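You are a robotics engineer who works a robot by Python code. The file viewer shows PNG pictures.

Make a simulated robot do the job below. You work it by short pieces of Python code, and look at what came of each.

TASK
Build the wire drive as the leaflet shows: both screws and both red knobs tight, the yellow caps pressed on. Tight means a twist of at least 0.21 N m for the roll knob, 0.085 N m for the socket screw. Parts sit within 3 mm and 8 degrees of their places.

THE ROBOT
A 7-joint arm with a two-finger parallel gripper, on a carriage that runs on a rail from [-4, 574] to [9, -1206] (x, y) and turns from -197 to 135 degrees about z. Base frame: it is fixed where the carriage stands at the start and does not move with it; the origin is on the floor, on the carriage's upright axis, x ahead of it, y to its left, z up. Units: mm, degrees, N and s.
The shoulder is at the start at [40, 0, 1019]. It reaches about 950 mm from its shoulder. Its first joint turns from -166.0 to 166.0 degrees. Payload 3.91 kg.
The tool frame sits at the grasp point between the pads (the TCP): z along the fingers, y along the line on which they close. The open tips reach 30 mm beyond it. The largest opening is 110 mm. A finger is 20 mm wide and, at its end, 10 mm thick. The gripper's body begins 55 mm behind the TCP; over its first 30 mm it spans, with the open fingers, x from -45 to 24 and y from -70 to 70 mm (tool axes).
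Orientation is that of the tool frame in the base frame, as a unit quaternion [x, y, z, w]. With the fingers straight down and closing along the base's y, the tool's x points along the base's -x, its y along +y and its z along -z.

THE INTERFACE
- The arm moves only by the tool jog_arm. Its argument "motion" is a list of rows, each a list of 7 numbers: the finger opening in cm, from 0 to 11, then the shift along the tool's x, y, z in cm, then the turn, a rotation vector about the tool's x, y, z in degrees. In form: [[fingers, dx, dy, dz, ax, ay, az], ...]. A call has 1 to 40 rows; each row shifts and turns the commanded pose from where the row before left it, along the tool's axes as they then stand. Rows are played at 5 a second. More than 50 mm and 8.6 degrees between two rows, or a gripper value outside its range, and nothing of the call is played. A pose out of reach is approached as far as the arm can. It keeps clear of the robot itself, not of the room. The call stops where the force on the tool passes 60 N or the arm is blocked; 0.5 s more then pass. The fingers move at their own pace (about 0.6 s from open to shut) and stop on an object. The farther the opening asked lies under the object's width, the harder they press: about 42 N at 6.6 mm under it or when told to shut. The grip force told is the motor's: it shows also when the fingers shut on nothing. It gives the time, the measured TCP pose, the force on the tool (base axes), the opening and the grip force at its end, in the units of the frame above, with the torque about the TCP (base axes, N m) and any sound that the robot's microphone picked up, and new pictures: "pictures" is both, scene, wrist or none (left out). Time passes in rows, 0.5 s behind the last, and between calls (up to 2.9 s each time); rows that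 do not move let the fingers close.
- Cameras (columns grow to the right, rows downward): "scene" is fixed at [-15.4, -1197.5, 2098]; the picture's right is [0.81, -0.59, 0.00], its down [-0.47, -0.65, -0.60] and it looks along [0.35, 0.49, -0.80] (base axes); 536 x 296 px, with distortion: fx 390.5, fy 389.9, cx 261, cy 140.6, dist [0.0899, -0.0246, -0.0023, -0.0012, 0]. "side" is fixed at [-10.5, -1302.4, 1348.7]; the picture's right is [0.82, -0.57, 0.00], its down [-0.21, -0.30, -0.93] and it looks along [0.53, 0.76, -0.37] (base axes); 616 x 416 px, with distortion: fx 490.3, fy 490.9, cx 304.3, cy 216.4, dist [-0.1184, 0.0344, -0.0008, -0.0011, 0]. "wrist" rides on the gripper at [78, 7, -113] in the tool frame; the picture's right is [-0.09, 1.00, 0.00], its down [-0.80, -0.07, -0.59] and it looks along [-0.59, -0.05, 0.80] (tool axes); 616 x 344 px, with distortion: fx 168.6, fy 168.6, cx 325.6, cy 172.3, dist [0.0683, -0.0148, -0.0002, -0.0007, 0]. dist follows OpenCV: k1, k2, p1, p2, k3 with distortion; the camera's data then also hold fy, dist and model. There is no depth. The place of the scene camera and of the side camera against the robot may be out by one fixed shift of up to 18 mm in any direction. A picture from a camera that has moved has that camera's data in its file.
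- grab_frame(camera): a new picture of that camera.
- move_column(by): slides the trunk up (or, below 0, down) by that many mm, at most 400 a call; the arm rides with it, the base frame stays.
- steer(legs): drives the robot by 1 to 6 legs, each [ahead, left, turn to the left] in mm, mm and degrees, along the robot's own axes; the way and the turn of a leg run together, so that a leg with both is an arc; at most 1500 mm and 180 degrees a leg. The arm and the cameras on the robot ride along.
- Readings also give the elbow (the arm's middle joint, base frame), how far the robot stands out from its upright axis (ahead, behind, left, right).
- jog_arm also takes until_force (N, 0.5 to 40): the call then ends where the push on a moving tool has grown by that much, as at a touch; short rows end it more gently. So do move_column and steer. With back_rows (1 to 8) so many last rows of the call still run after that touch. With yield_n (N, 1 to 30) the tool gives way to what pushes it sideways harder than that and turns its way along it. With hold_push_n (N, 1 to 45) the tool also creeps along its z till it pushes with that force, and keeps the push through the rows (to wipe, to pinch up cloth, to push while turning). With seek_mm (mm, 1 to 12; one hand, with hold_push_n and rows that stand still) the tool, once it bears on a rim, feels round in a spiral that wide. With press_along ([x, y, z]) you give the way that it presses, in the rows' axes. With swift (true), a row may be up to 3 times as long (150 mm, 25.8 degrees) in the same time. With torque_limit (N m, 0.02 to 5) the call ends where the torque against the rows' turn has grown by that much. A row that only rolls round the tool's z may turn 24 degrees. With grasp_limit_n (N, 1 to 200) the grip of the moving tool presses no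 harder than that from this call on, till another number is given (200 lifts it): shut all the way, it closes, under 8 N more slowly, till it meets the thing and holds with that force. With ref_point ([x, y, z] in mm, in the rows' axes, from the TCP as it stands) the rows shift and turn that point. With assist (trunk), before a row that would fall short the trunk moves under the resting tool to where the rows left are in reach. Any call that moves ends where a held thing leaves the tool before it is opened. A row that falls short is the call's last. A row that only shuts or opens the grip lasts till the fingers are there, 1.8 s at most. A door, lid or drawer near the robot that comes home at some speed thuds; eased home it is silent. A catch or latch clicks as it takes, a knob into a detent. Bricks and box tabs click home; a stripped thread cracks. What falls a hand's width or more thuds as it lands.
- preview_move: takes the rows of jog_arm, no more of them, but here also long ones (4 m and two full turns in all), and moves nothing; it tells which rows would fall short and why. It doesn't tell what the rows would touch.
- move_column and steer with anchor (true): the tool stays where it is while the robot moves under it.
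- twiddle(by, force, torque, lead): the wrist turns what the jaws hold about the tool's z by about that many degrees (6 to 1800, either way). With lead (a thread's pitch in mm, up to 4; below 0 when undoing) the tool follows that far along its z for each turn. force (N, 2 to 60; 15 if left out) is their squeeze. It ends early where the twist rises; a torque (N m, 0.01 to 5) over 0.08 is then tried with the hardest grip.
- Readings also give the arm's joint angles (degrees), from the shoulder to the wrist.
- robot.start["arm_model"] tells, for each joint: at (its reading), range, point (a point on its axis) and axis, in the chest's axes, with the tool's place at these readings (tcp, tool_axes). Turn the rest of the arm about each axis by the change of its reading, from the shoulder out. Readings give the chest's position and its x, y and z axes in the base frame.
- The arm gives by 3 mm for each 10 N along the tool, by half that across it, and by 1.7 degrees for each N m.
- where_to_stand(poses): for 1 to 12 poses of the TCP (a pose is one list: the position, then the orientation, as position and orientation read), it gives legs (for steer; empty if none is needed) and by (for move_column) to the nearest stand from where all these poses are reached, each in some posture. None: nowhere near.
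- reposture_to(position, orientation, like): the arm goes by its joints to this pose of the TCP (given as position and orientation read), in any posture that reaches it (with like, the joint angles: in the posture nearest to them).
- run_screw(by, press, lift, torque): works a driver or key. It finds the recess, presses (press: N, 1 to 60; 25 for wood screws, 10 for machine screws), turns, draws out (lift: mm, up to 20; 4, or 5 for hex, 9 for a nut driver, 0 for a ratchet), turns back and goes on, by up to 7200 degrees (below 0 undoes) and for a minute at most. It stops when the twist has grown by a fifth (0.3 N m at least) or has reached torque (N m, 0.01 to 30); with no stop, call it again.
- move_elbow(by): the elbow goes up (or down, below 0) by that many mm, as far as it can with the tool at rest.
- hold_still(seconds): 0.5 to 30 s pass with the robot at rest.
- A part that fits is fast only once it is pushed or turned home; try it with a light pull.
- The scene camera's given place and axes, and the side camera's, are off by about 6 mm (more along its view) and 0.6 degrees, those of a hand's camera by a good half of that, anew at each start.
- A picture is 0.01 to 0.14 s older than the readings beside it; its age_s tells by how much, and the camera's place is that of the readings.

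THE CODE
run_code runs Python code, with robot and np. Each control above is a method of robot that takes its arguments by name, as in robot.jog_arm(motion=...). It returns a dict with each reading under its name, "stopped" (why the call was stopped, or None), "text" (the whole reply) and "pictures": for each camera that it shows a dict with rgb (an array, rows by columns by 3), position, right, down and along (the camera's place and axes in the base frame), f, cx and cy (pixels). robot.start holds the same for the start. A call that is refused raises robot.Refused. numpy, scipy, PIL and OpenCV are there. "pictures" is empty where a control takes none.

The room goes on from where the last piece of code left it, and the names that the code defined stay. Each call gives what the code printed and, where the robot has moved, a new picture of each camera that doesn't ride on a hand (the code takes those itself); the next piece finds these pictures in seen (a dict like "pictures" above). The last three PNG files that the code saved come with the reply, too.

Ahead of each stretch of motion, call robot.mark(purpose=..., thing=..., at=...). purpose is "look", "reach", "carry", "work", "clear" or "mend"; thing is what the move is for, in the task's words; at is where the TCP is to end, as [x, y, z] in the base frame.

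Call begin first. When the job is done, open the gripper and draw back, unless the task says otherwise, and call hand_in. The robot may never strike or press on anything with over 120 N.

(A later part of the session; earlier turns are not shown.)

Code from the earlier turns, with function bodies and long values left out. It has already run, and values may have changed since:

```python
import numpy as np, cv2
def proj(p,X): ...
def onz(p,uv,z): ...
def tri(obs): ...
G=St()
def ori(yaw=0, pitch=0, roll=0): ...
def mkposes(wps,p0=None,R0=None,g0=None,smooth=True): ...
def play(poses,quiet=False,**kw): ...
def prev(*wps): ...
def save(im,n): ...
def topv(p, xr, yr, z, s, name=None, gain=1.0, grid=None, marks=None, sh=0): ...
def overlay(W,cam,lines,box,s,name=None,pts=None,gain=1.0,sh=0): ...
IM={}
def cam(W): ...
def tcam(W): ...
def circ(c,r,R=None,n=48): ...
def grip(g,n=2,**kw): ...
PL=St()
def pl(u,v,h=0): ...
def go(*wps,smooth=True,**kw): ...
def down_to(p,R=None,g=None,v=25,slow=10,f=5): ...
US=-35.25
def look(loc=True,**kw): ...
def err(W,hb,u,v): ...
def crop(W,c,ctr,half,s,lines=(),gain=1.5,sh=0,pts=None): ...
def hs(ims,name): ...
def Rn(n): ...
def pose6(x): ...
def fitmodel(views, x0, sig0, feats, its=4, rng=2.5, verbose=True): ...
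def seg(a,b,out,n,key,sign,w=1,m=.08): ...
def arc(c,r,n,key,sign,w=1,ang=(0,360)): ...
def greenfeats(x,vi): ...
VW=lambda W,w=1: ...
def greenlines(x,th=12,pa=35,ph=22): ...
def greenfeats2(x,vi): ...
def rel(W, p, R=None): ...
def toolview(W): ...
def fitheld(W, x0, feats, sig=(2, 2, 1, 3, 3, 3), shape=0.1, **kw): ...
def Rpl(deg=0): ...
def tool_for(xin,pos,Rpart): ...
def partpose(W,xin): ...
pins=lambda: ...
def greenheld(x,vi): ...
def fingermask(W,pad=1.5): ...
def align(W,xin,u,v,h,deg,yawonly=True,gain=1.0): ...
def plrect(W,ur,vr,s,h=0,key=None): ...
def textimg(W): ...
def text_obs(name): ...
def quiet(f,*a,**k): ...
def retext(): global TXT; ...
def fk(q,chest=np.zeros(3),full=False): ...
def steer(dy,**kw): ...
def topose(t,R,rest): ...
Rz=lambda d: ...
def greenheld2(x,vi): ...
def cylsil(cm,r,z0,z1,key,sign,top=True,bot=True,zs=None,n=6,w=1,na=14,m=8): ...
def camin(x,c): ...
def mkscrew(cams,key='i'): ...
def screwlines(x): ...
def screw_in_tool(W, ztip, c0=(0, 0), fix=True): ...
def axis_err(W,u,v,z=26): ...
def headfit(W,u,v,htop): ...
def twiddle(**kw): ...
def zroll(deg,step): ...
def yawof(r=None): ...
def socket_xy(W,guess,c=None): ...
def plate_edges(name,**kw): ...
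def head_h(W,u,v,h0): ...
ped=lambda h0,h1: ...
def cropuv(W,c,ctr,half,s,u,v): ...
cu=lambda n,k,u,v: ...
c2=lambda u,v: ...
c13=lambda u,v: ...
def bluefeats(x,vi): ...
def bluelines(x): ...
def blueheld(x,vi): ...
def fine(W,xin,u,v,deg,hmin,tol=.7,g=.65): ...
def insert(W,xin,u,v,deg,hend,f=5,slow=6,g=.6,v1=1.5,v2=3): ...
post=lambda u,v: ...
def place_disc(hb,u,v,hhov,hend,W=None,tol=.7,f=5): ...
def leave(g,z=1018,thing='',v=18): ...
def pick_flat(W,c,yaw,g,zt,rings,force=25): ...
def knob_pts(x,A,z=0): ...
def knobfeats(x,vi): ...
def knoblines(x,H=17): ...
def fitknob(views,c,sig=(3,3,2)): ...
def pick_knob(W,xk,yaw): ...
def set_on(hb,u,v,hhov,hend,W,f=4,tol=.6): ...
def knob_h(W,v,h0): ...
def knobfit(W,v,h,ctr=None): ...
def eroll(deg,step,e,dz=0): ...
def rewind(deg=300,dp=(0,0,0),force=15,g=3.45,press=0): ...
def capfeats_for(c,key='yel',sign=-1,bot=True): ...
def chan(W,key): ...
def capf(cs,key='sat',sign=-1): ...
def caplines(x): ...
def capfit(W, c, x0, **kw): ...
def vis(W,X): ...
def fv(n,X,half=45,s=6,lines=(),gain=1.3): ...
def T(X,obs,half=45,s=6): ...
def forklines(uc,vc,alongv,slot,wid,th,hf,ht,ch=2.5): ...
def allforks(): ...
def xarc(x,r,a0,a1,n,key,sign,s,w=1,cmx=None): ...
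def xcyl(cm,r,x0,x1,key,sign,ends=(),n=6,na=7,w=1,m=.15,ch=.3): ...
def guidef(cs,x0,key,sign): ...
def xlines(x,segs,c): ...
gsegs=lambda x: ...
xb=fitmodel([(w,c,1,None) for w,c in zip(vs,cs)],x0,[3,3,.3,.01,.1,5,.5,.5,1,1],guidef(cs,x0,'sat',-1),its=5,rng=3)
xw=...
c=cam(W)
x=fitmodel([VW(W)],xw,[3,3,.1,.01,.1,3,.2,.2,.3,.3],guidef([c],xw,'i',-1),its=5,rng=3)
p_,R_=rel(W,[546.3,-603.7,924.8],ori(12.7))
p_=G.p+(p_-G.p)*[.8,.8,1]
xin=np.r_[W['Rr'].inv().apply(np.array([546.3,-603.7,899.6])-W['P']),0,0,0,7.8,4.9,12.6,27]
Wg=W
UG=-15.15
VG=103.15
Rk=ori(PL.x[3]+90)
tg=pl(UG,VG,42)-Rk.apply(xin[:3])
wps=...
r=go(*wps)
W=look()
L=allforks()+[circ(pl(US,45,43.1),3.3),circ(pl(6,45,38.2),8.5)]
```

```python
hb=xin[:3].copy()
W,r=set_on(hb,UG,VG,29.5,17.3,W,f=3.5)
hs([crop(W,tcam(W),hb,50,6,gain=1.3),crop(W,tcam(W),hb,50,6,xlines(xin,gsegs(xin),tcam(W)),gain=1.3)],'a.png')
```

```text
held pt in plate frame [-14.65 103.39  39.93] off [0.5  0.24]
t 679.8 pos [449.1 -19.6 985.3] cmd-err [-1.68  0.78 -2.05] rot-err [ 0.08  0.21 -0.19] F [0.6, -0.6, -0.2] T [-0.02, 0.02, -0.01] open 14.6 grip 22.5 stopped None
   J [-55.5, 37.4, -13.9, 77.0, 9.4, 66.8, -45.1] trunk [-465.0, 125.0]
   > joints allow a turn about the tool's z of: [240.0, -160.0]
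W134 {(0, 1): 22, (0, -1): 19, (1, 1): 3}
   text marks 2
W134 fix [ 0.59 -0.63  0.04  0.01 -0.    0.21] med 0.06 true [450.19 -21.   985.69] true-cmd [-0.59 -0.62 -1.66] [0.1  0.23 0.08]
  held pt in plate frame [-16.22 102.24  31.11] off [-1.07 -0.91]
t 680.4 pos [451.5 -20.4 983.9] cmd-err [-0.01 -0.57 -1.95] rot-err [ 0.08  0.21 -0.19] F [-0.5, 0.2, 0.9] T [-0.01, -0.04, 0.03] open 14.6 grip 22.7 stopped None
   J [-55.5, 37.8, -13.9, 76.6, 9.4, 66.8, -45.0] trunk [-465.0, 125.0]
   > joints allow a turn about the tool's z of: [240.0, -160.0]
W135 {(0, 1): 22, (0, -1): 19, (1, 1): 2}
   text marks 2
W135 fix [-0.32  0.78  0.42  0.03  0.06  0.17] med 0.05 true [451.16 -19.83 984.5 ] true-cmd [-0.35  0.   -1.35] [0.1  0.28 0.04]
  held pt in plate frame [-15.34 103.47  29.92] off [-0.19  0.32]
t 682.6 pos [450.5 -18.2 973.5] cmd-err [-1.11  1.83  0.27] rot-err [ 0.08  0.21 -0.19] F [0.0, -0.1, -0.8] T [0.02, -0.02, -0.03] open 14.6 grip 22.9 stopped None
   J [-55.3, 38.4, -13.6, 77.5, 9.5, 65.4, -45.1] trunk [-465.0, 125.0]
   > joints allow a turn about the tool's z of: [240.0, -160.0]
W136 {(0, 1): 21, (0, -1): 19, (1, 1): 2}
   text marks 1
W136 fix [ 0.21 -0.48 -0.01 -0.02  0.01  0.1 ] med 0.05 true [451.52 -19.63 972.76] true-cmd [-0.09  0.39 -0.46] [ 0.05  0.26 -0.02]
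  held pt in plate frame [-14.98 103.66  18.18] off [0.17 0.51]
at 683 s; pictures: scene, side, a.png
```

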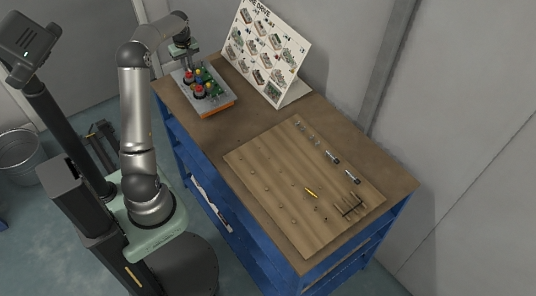

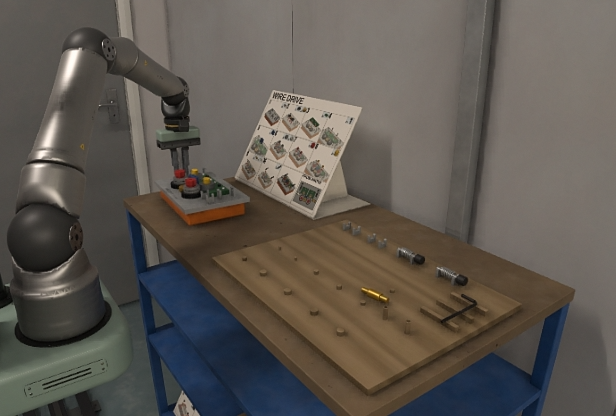

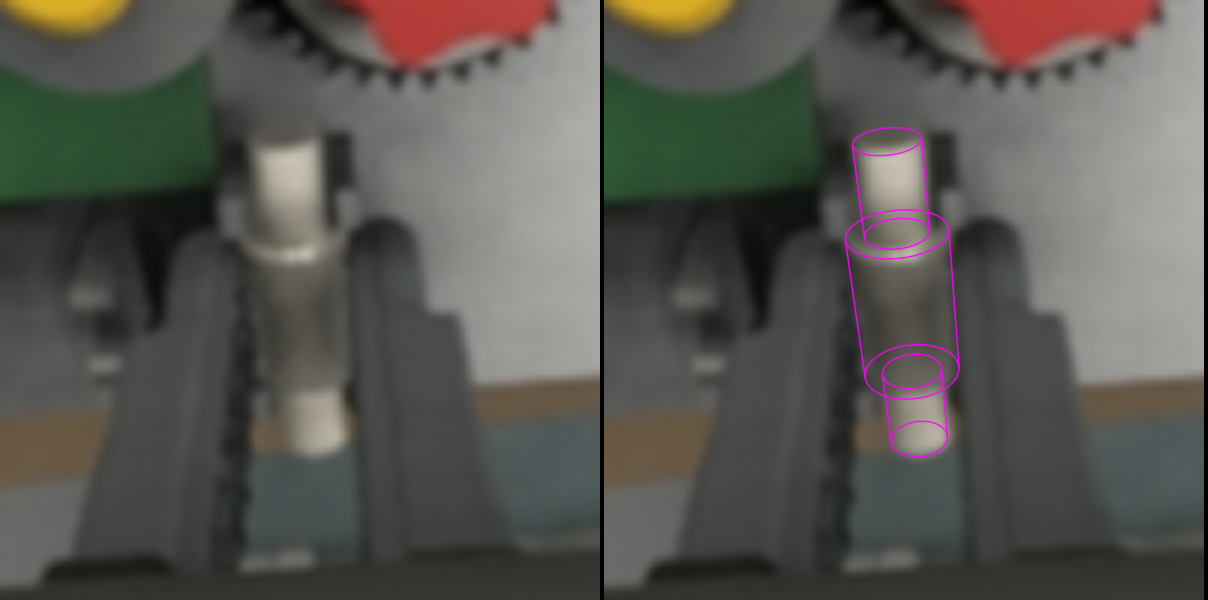

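```python
r=play([(G.p+[0,0,-1.0*(i+1)],G.R,0) for i in range(3)],until_force=2.5)
W=look();err(W,hb,UG,VG)
```

```text
t 683.6 pos [450.5 -18.2 973.2] cmd-err [-1.11  1.83  2.97] rot-err [ 0.08  0.21 -0.19] F [-0.9, -0.6, 0.4] T [0.0, -0.02, -0.02] open 14.6 grip 23.3 stopped stopped in row 2: the force on the tool changed by as much as was asked; the commanded pose now lies on the row's line, as far along as the tool got
   J [-55.3, 38.4, -13.6, 77.5, 9.5, 65.3, -45.1] trunk [-464.0, 126.0]
   > joints allow a turn about the tool's z of: [240.0, -160.0]
   > stopped in row 2: the force on the tool changed by as much as was asked; the commanded pose now lies on the row's line, as far along as the tool got
W137 {(0, 1): 21, (0, -1): 19, (1, 1): 2}
   text marks 1
W137 fix [ 0.19 -0.44 -0.01 -0.04  0.01  0.11] med 0.05 true [451.45 -19.59 972.47] true-cmd [ 0.95 -1.39 -0.73] [-0.04  0.05  0.18]
  held pt in plate frame [-15.06 103.69  17.89] off [0.09 0.54]
at 684 s; pictures: scene, side
```

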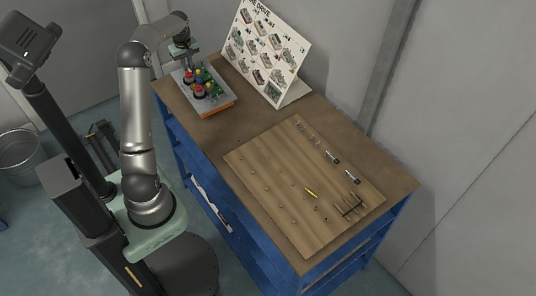

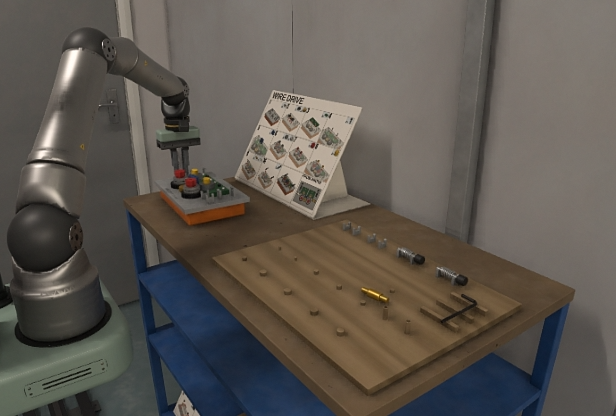

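```python
w0=leave(2.2,1030,'white guide')
wps=[dict(p=[G.p[0],G.p[1],1015],v=16),dict(p=[460,-130,1040],R=ori(88),g=2.7),dict(p=[507,-745,990],R=ori(99.6)),dict(p=[509.9,-760.4,948],R=ori(99.6),v=20)]
prev(*wps)
robot.mark(purpose='reach',thing='brass guide',at=[510,-760,924])
r=go(*wps)
W=look(False);c=cam(W)
xb0=np.r_[xb[:6],7.7,4.9,12.6,27.2]
x=fitmodel([VW(W)],xb0,[3,3,.1,.01,.1,3,.1,.1,.2,.2],guidef([c],xb0,'sat',-1),its=5,rng=3)
hs([crop(W,c,x[:3],50,7,gain=1.3),crop(W,c,x[:3],50,7,xlines(x,gsegs(x),c),gain=1.3)],'a.png')
```

```text
t 684.2 pos [450.  -19.5 972.3] cmd-err [-0.5 -1.3 -0.9] rot-err [-0.26 -0.4   0.08] F [0.6, 0.1, 0.3] T [0.0, -0.03, 0.0] open 22.6 grip 0.0 stopped None
   J [-55.7, 38.2, -13.8, 77.8, 9.1, 65.1, -44.8] trunk [-464.0, 126.0]
   > mean force: [0.18, 0.13, 0.19]
   > joints allow a turn about the tool's z of: [240.0, -160.0]
24 every row is in reach
t 689.7 pos [ 514.7 -761.7  947.6] cmd-err [ 4.8 -1.3 -0.4] rot-err [ 0.19 -0.31  0.47] F [0.0, 0.7, -0.1] T [-0.03, -0.04, 0.0] open 26.3 grip 0.1 stopped None
   J [13.6, 34.7, -27.5, 91.5, 18.3, 58.2, -145.8] trunk [-464.0, 126.0]
   > joints allow a turn about the tool's z of: [350.0, -80.0]
fit [ 509.56 -761.08  899.65   -0.      0.    102.25    7.71    4.87   12.62   27.37] 
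  sd [0.11 0.15 0.1  0.01 0.1  0.3  0.08 0.08 0.17 0.14] N 38 med 0.10
at 690 s; pictures: scene, side, a.png
```

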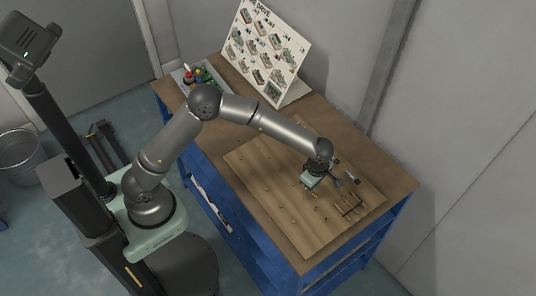

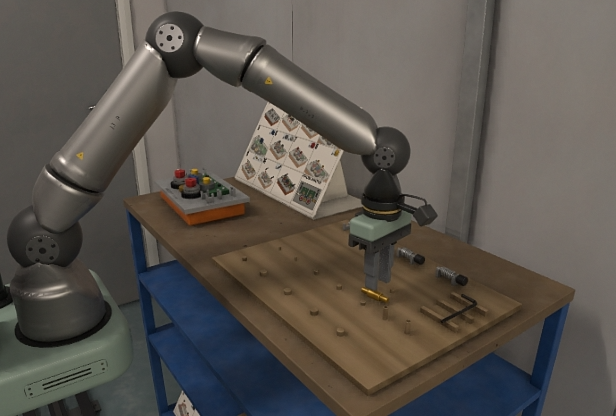

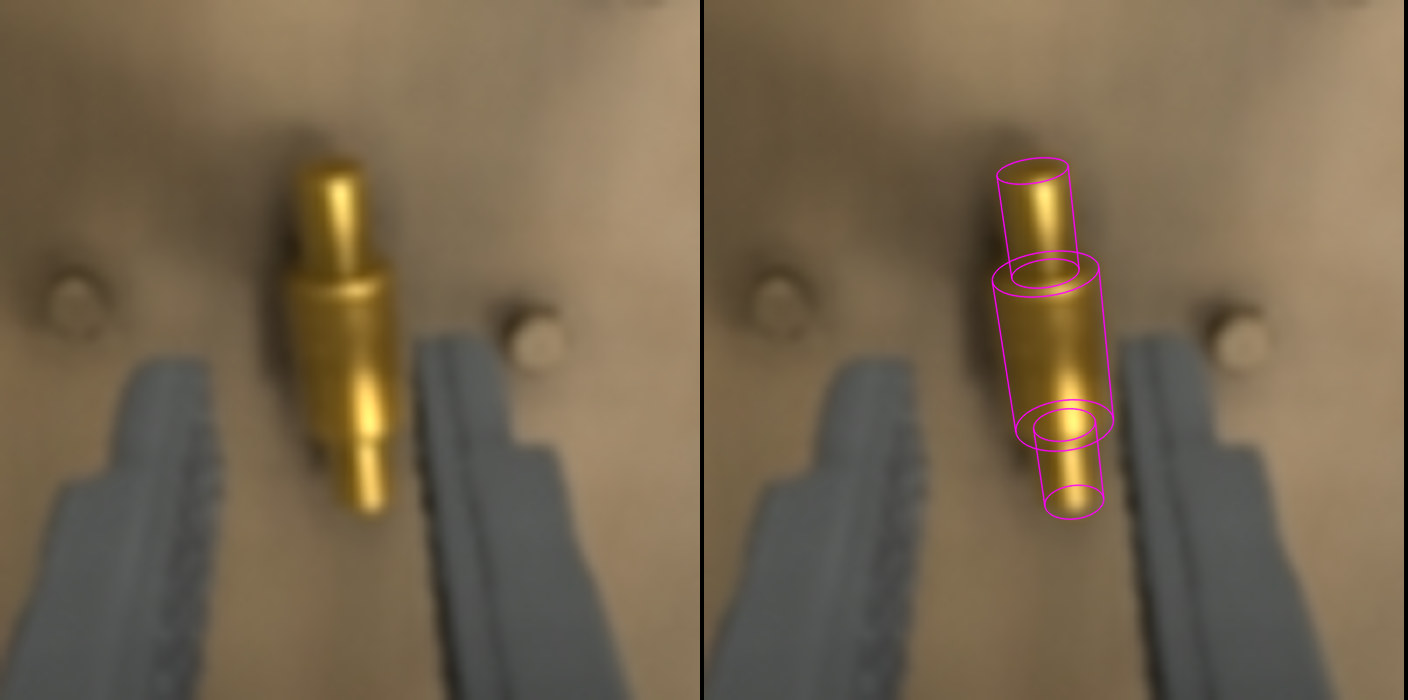

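```python
xb=x.copy()
pg,e=tri([(c,cropuv(W,c,x[:3],50,7,537,343)),(cam(IM['W79']),proj(cam(IM['W79']),[481,-760.7,898.5])[0])]);print('peg',pg,e,onz(c,cropuv(W,c,x[:3],50,7,537,343),899.5))
p_,R_=rel(W,[xb[0],xb[1],934],ori(101.5));p_=G.p+(p_-G.p)*[.85,.85,1]
r=play(mkposes([dict(p=p_+[0,0,7],R=R_,g=2.25,v=8),dict(p=p_,v=5)],smooth=False),until_force=4);assert not r['stopped']
W=look(False);c=cam(W);x=fitmodel([VW(W)],xb,[3,3,.1,.01,.1,3,.1,.1,.2,.2],guidef([c],xb,'sat',-1),its=5,rng=3)
print('guide in tool',W['Rr'].inv().apply(x[:3]-W['P']),W['P'])
hs([crop(W,c,x[:3],50,7,xlines(x,gsegs(x),c),gain=1.3)],'a.png')
```

```text
peg [ 480.85 -762.91  895.39] [0.2, 0.2] [ 481.99 -764.9   899.5 ]
t 691.0 pos [ 508.9 -761.6  936.4] cmd-err [ 0.9  -1.03  2.73] rot-err [-0.16 -0.23  0.16] F [0.4, 0.2, 0.4] T [0.01, 0.01, -0.01] open 23.4 grip 0.0 stopped None
   J [13.9, 35.0, -26.9, 93.2, 18.0, 56.0, -147.4] trunk [-464.0, 126.0]
   > joints allow a turn about the tool's z of: [350.0, -80.0]
fit [ 509.28 -760.32  899.65    0.     -0.    101.89    7.69    4.76   12.58   27.38] 
  sd [0.1  0.14 0.1  0.01 0.1  0.26 0.1  0.07 0.19 0.13] N 37 med 0.21
guide in tool [-1.52 -0.42 36.82] [ 509.11 -761.71  936.47]
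at 691 s; pictures: scene, side, a.png
```

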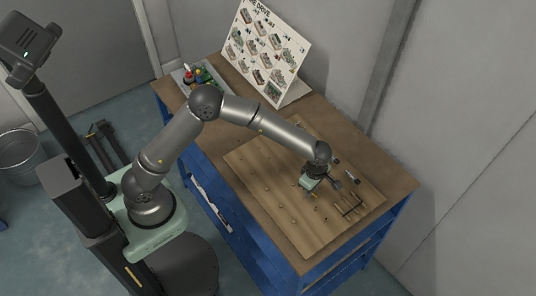

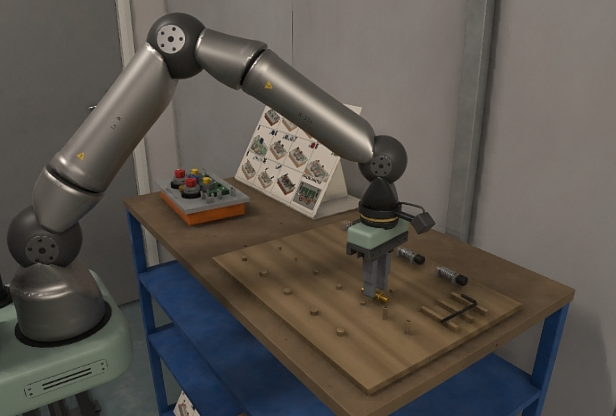

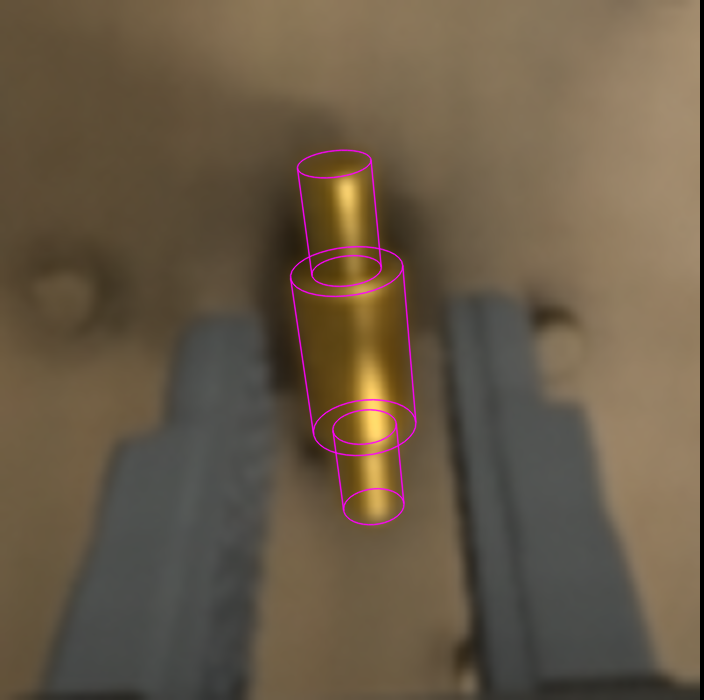

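```python
xb=x.copy()
p_=G.p+G.R.apply([-.8,-1.2,0]);p_[2]=G.p[2]+(924.8-W['P'][2])*.9
r=play(mkposes([dict(p=[p_[0],p_[1],G.p[2]-4],v=4),dict(p=p_,v=3.5)],smooth=False),until_force=4);assert not r['stopped']
r=grip(0,3,grasp_limit_n=25);W=look(False);assert 13<r['opening']<18
xin=np.r_[W['Rr'].inv().apply(np.array([xb[0],xb[1],899.6])-W['P']),0,0,0,7.7,4.85,12.6,27.3];xin[1]=-.1;print(xin)
Wg=W
Rk=ori(PL.x[3]+90);tg=pl(UG,-VG,42)-Rk.apply(xin[:3])
robot.mark(purpose='carry',thing='brass guide',at=[round(float(a)) for a in tg-[0,0,24]])
wps=[dict(p=G.p+[0,0,30],v=20),dict(p=[495,-640,1015],R=ori(98)),dict(p=[tg[0]+4,tg[1]-35,1025],R=Rk),dict(p=tg,R=Rk,v=20)]
r=go(*wps)
W=look();err(W,xin[:3],UG,-VG)
hs([crop(w,tcam(w),xin[:3],50,6,l,gain=1.2) for w,l in ((Wg,xlines(xin,gsegs(xin),tcam(Wg))),(W,()),(W,xlines(xin,gsegs(xin),tcam(W))))],'a.png')
save(cv2.resize(W['rgb'],None,fx=2,fy=2,interpolation=cv2.INTER_CUBIC),'b.png')
```

```text
t 692.1 pos [ 510.6 -760.   926.3] cmd-err [ 1.58 -0.45  3.14] rot-err [-0.16 -0.23  0.16] F [-0.2, -0.8, -0.1] T [-0.03, 0.01, 0.03] open 23.4 grip 0.1 stopped None
   J [14.1, 35.8, -26.5, 93.5, 18.3, 54.9, -147.5] trunk [-464.0, 126.0]
   > joints allow a turn about the tool's z of: [350.0, -80.0]
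t 693.3 pos [ 510.5 -760.   926.2] cmd-err [ 1.48 -0.45  3.04] rot-err [-0.16 -0.23  0.16] F [0.6, 0.1, -0.2] T [0.02, -0.02, 0.0] open 14.7 grip 25.2 stopped None
   J [14.1, 35.8, -26.4, 93.5, 18.3, 54.9, -147.5] trunk [-464.0, 126.0]
   > mean force: [0.22, 0.23, -0.02]
   > joints allow a turn about the tool's z of: [350.0, -80.0]
[-0.66 -0.1  26.92  0.    0.    0.    7.7   4.85 12.6  27.3 ]
t 698.0 pos [ 442.3 -225.1 1000.7] cmd-err [ 3.37 -0.4   2.11] rot-err [-0.33 -0.15  0.03] F [0.4, -0.5, -1.4] T [0.01, -0.01, -0.01] open 14.7 grip 25.0 stopped None
   J [-44.8, 17.1, -16.9, 107.2, 5.5, 56.5, -60.3] trunk [-464.0, 126.0]
   > joints allow a turn about the tool's z of: [280.0, -120.0]
W141 {(0, 1): 16, (0, -1): 16}
   text marks 2
W141 fix [-0.2  -0.03 -0.14 -0.02  0.01  0.04] med 0.05 true [ 442.37 -226.   1000.44] true-cmd [ 2.32 -1.17  1.15] [-0.2  -0.06  0.11]
  held pt in plate frame [ -11.58 -104.39   43.85] off [ 3.57 -1.24]
at 698 s; pictures: scene, side, a.png, b.png
```

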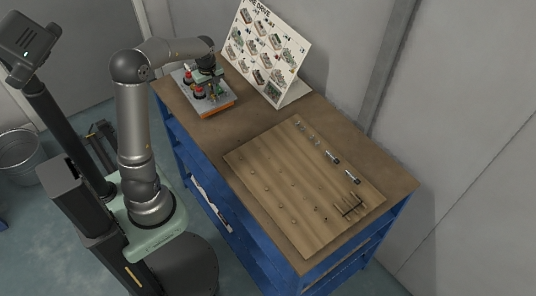

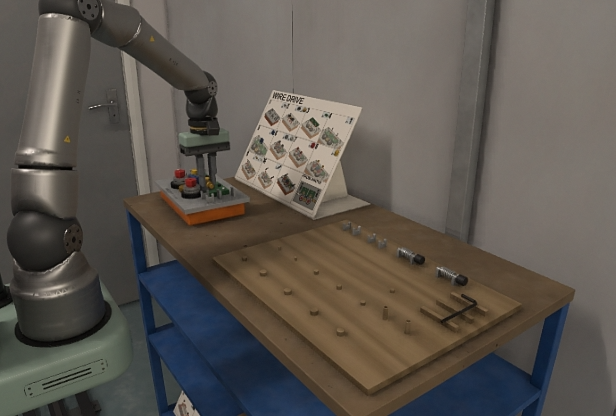

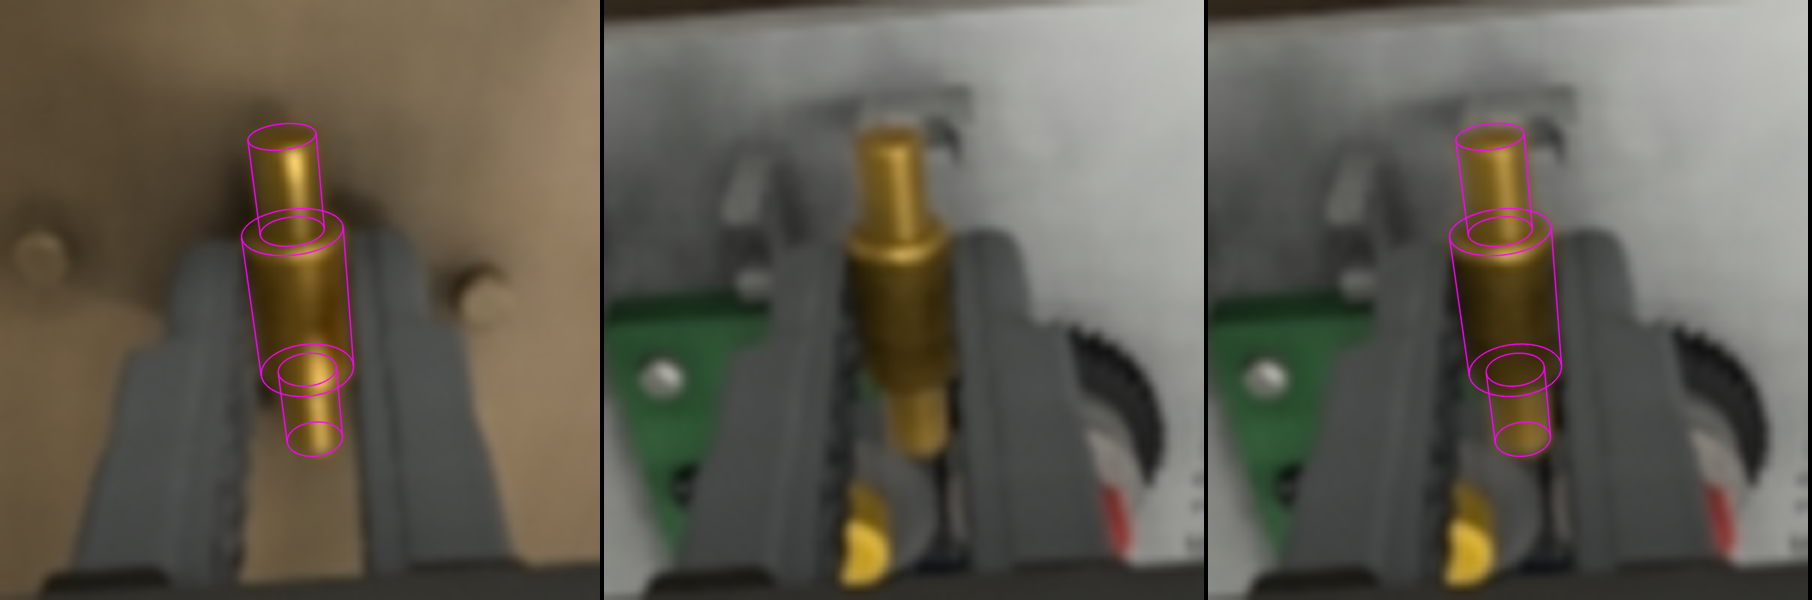

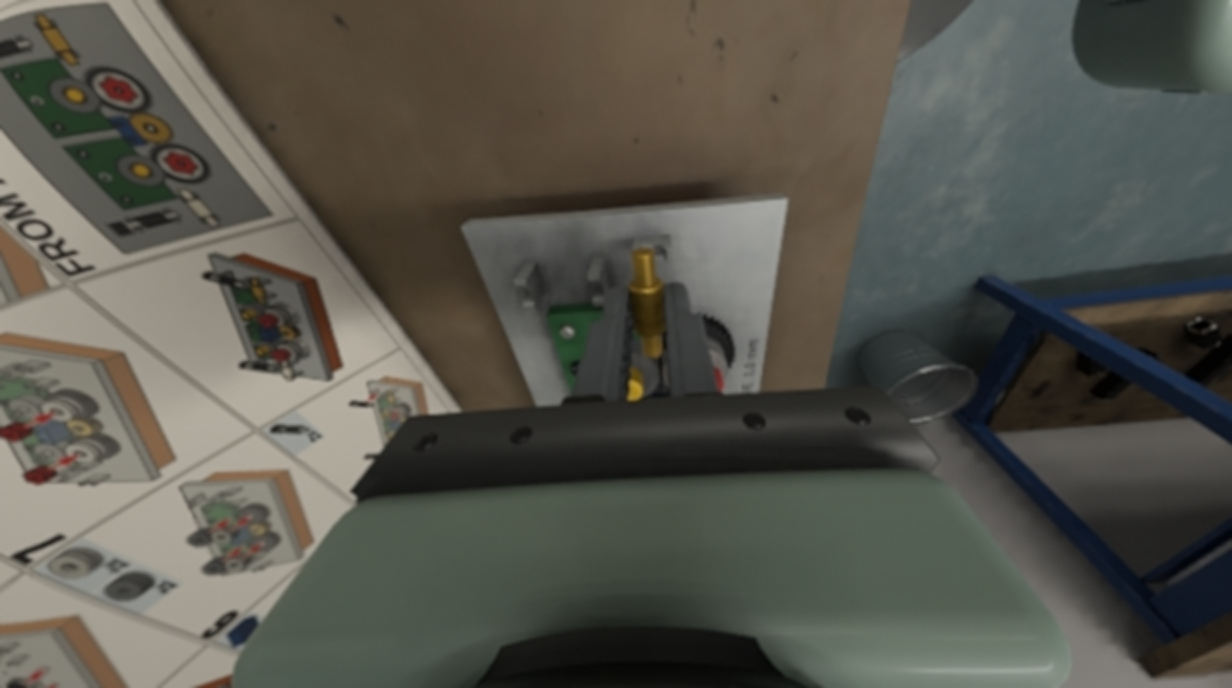

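```python
print(PL.x)
def rforks(s):
    L=[]
    for v in(86.2,120.1): L+=forklines(-15.15,s*v,True,12.6,20,5.5,13.2,23)
    for u in(15.8,53.6): L+=forklines(u,s*104.1,False,10.6,18.2,5.5,16.9,24)
    return L
hs([overlay(W,cam(W),[],(225,95,345,185),7,gain=1.5),overlay(W,cam(W),rforks(-1),(225,95,345,185),7,gain=1.5)],'a.png')
```

```text
[ 460.37 -121.99  929.68   -3.43   84.81  134.87]
at 698 s; pictures: a.png
```

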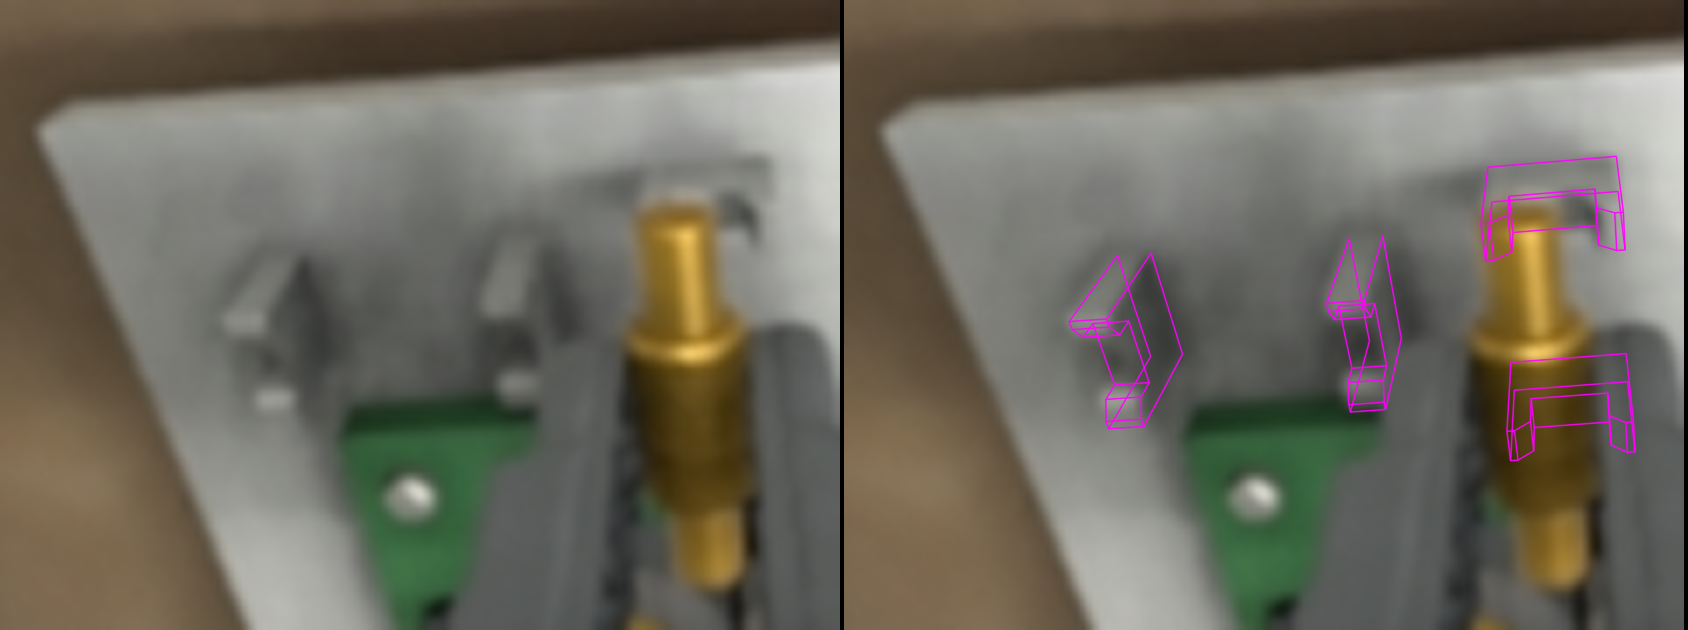

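```python
hb=xin[:3].copy()
W,r=set_on(hb,UG,-VG,29.5,15.8,W,f=3)
hs([crop(W,tcam(W),hb,50,6,gain=1.3),crop(W,tcam(W),hb,50,6,xlines(xin,gsegs(xin),tcam(W)),gain=1.3)],'a.png')
```

```text
held pt in plate frame [ -11.58 -104.39   43.85] off [ 3.57 -1.24]
t 699.0 pos [ 437.1 -225.1  985.5] cmd-err [-0.16 -1.43 -0.95] rot-err [-0.22 -0.1   0.02] F [0.1, -0.9, -1.0] T [0.03, 0.0, 0.01] open 14.7 grip 25.0 stopped None
   J [-44.8, 17.8, -16.5, 108.9, 5.7, 54.2, -60.2] trunk [-464.0, 126.0]
   > joints allow a turn about the tool's z of: [280.0, -120.0]
W142 {(0, 1): 15, (0, -1): 14}
   text marks 1
W142 fix [ 0.68  0.16 -1.07 -0.03  0.   -0.03] med 0.06 true [ 438.04 -225.18  985.37] true-cmd [ 0.78 -1.51 -1.08] [-0.22 -0.12  0.02]
  held pt in plate frame [ -15.92 -103.84   28.77] off [-0.77 -0.69]
t 699.6 pos [ 440.1 -224.2  985.1] cmd-err [ 2.31 -0.94 -1.08] rot-err [-0.22 -0.1   0.02] F [-0.1, -0.1, -1.5] T [0.0, 0.01, -0.03] open 14.7 grip 25.0 stopped None
   J [-44.7, 17.9, -16.5, 108.6, 5.8, 54.2, -60.3] trunk [-464.0, 126.0]
   > joints allow a turn about the tool's z of: [280.0, -120.0]
W143 {(0, 1): 15, (0, -1): 15}
   text marks 1
W143 fix [ 0.36  0.45  0.32  0.04 -0.01  0.02] med 0.07 true [ 439.71 -225.11  985.38] true-cmd [ 1.93 -1.86 -0.79] [-0.16 -0.09  0.05]
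  held pt in plate frame [ -14.27 -103.64   28.79] off [ 0.88 -0.49]
t 702.0 pos [ 438.3 -223.1  974.2] cmd-err [ 1.02 -0.17  1.01] rot-err [-0.22 -0.1   0.02] F [0.2, -0.6, 1.0] T [0.03, 0.02, -0.01] open 14.7 grip 25.2 stopped stopped in row 9: the force on the tool changed by as much as was asked; the commanded pose now lies on the row's line, as far along as the tool got
   J [-44.5, 18.7, -16.2, 109.5, 6.0, 52.7, -60.3] trunk [-465.0, 125.0]
   > joints allow a turn about the tool's z of: [280.0, -120.0]
   > stopped in row 9: the force on the tool changed by as much as was asked; the commanded pose now lies on the row's line, as far along as the tool got
W144 {(0, 1): 14, (0, -1): 15}
W144 fix [ 0.03 -0.   -0.3   0.01  0.01  0.05] med 0.05 true [ 438.49 -223.77  975.  ] true-cmd [ 0.19 -0.67  0.8 ] [ 0.04 -0.01  0.07]
  held pt in plate frame [ -15.56 -102.39   18.4 ] off [-0.41  0.76]
at 702 s; pictures: scene, side, a.png
```

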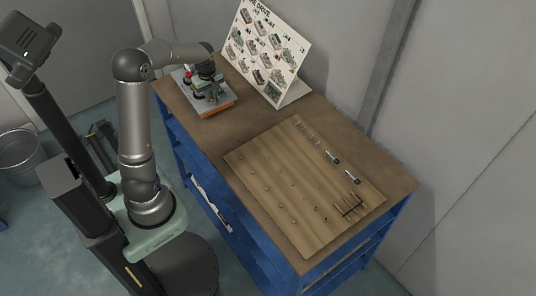

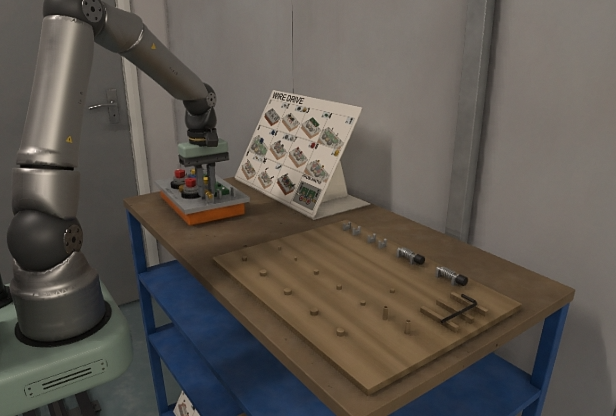

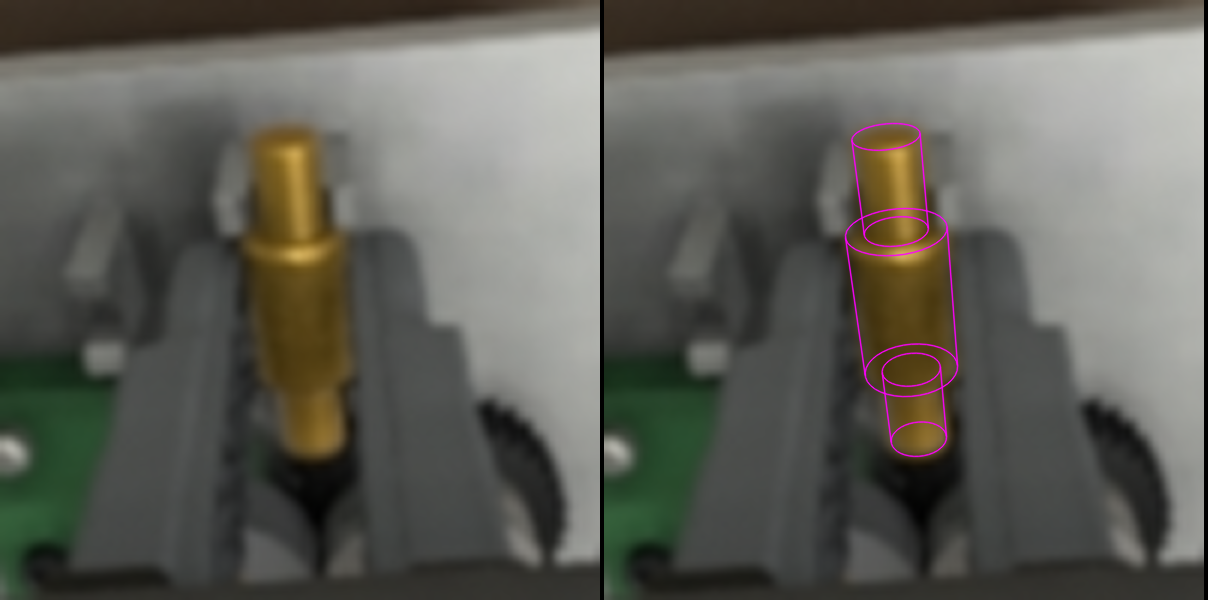

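```python
a=[fv(n,[668,-790,905],50,6) for n in ['W138','W140','W37']]
b=[fv(n,[668,-690,905],50,6) for n in ['W138','W131','W37']]
save(np.vstack([np.hstack(a),np.hstack(b)]),'a.png')
hs([topv(cam(IM['W37']),(630,710),(-850,-640),906,6,grid=10,gain=1.4)],'b.png')
W=IM['W141'];save(overlay(W,cam(W),[],(0,0,150,130),8,gain=1.3),'c.png')
```

```text
at 702 s; pictures: a.png, b.png, c.png
```

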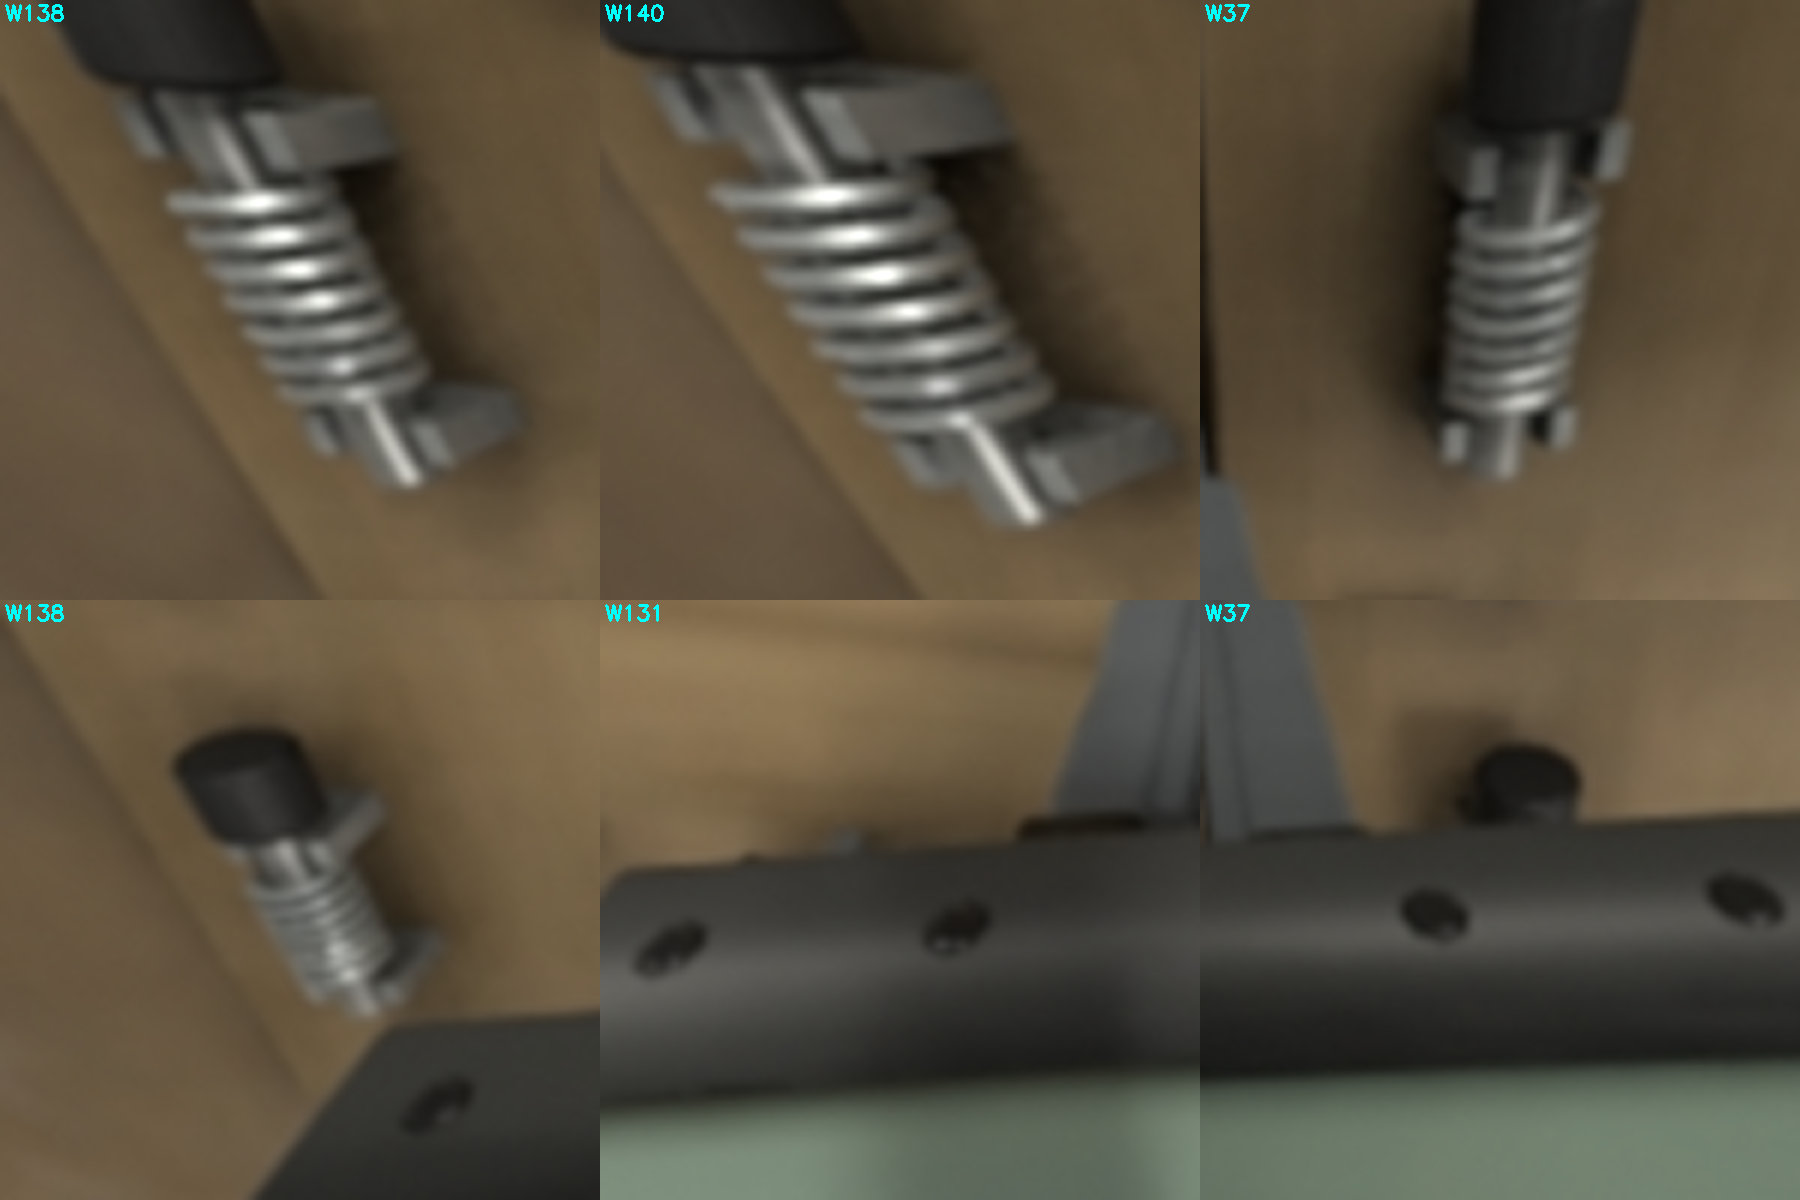

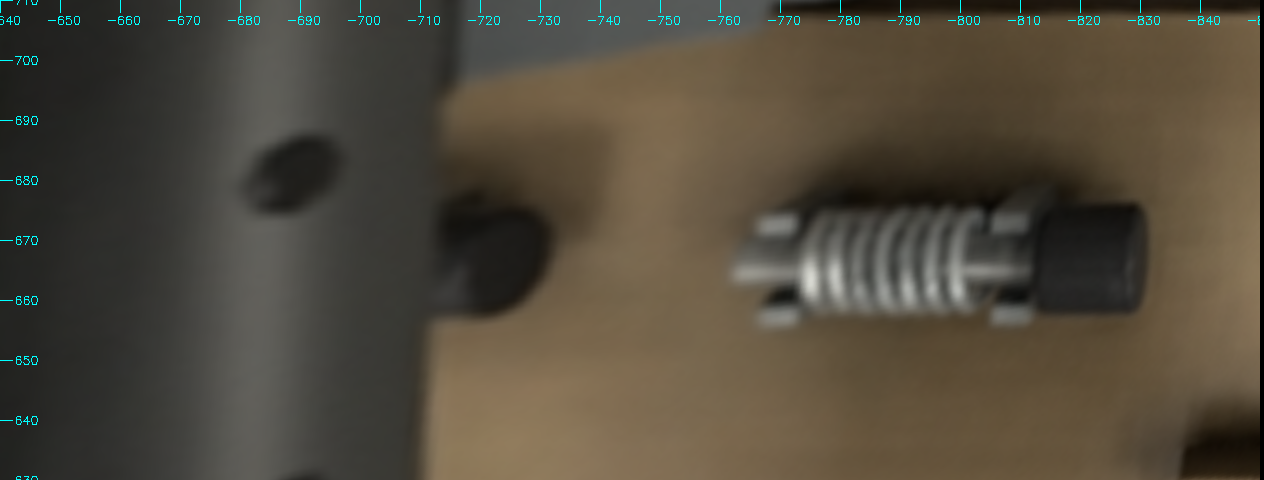

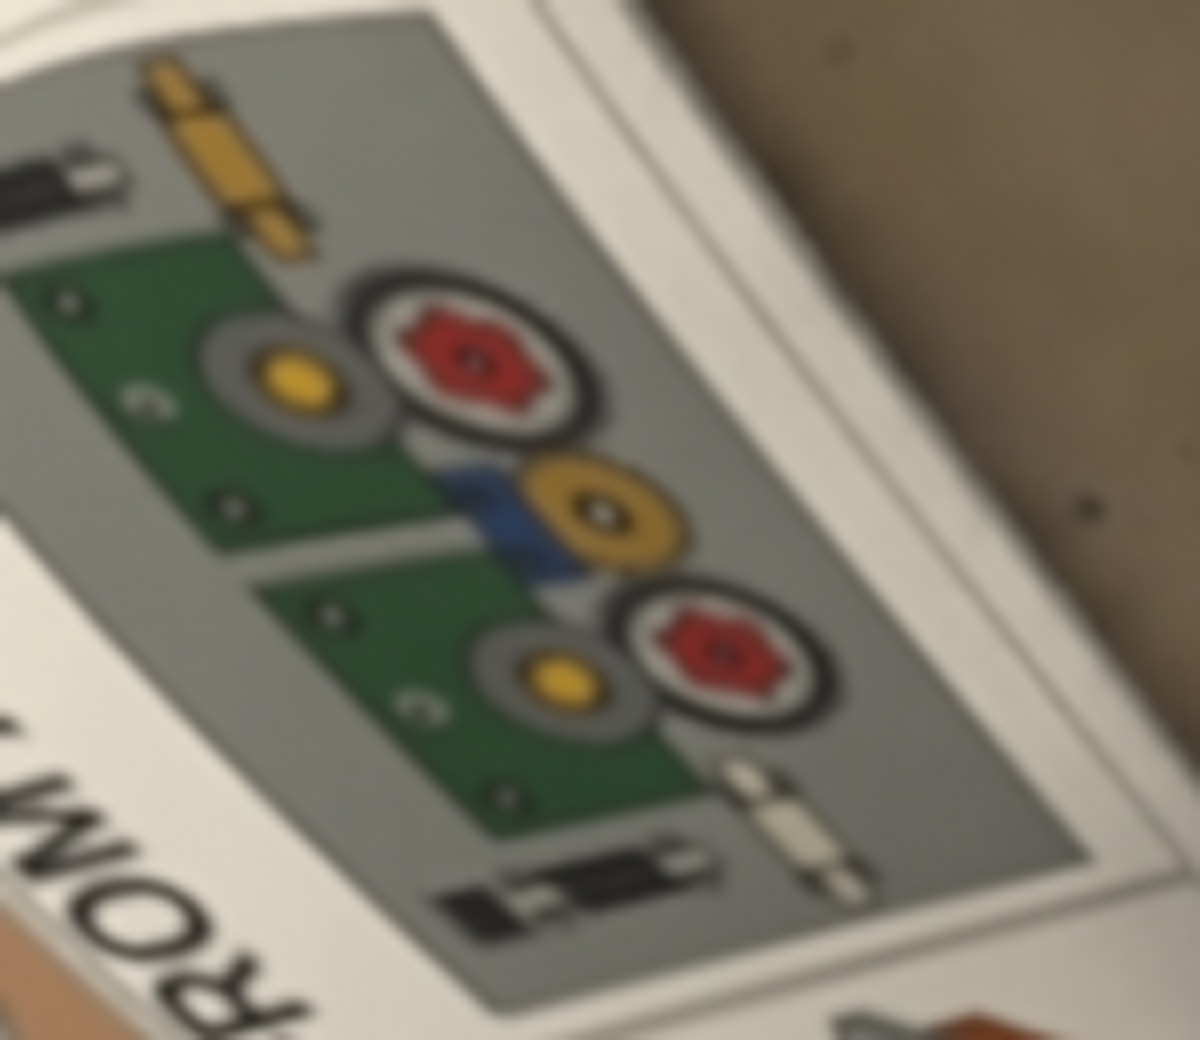

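```python
def TW(X,obs,half=50,s=6):
    o=[(cam(IM[n]),cropuv(IM[n],cam(IM[n]),X,half,s,u,v)) for n,u,v in obs];P,e=tri(o);print(np.round(P,1),e);return P
X=[668,-790,905]
A1=TW(X,[('W138',143,128),('W140',85,105),('W37',283,173)]);A2=TW(X,[('W138',275,142),('W140',235,125),('W37',412,150)])
B1=TW(X,[('W138',322,432),('W140',320,462),('W37',253,443)]);B2=TW(X,[('W138',432,445),('W140',455,477),('W37',360,428)])
ctr=(A1+A2+B1+B2)/4;print(ctr,(A1+A2)/2-(B1+B2)/2)
# model x points to the knob; origin midway between the forks
tsegs=lambda x:[(x[6],x[7],x[8]),(x[9],x[10],x[11]),(4,x[11],x[7]),(4,x[12],x[10])]
xt=np.r_[ctr[0],ctr[1],ctr[2]-2,0,0,-90,8.8,23.5,39.5,8.3,-14,14,-25]
a=[fv(n,[668,-797,905],70,4,xlines(xt,tsegs(xt),cam(IM[n]))) for n in ['W138','W140','W37']]
b=[fv(n,[668,-797,905],70,4) for n in ['W138','W140','W37']]
save(np.vstack([np.hstack(a),np.hstack(b)]),'a.png')
```

```text
[ 673.6 -809.6  908.1] [0.7, 0.4, 0.5]
[ 658.8 -809.8  908.5] [0.9, 0.7, 0.3]
[ 673.5 -771.5  908.1] [1.0, 0.4, 0.7]
[ 658.8 -771.6  908.3] [0.7, 0.3, 0.4]
[ 666.17 -790.61  908.28] [  0.08 -38.11   0.09]
at 702 s; pictures: a.png
```

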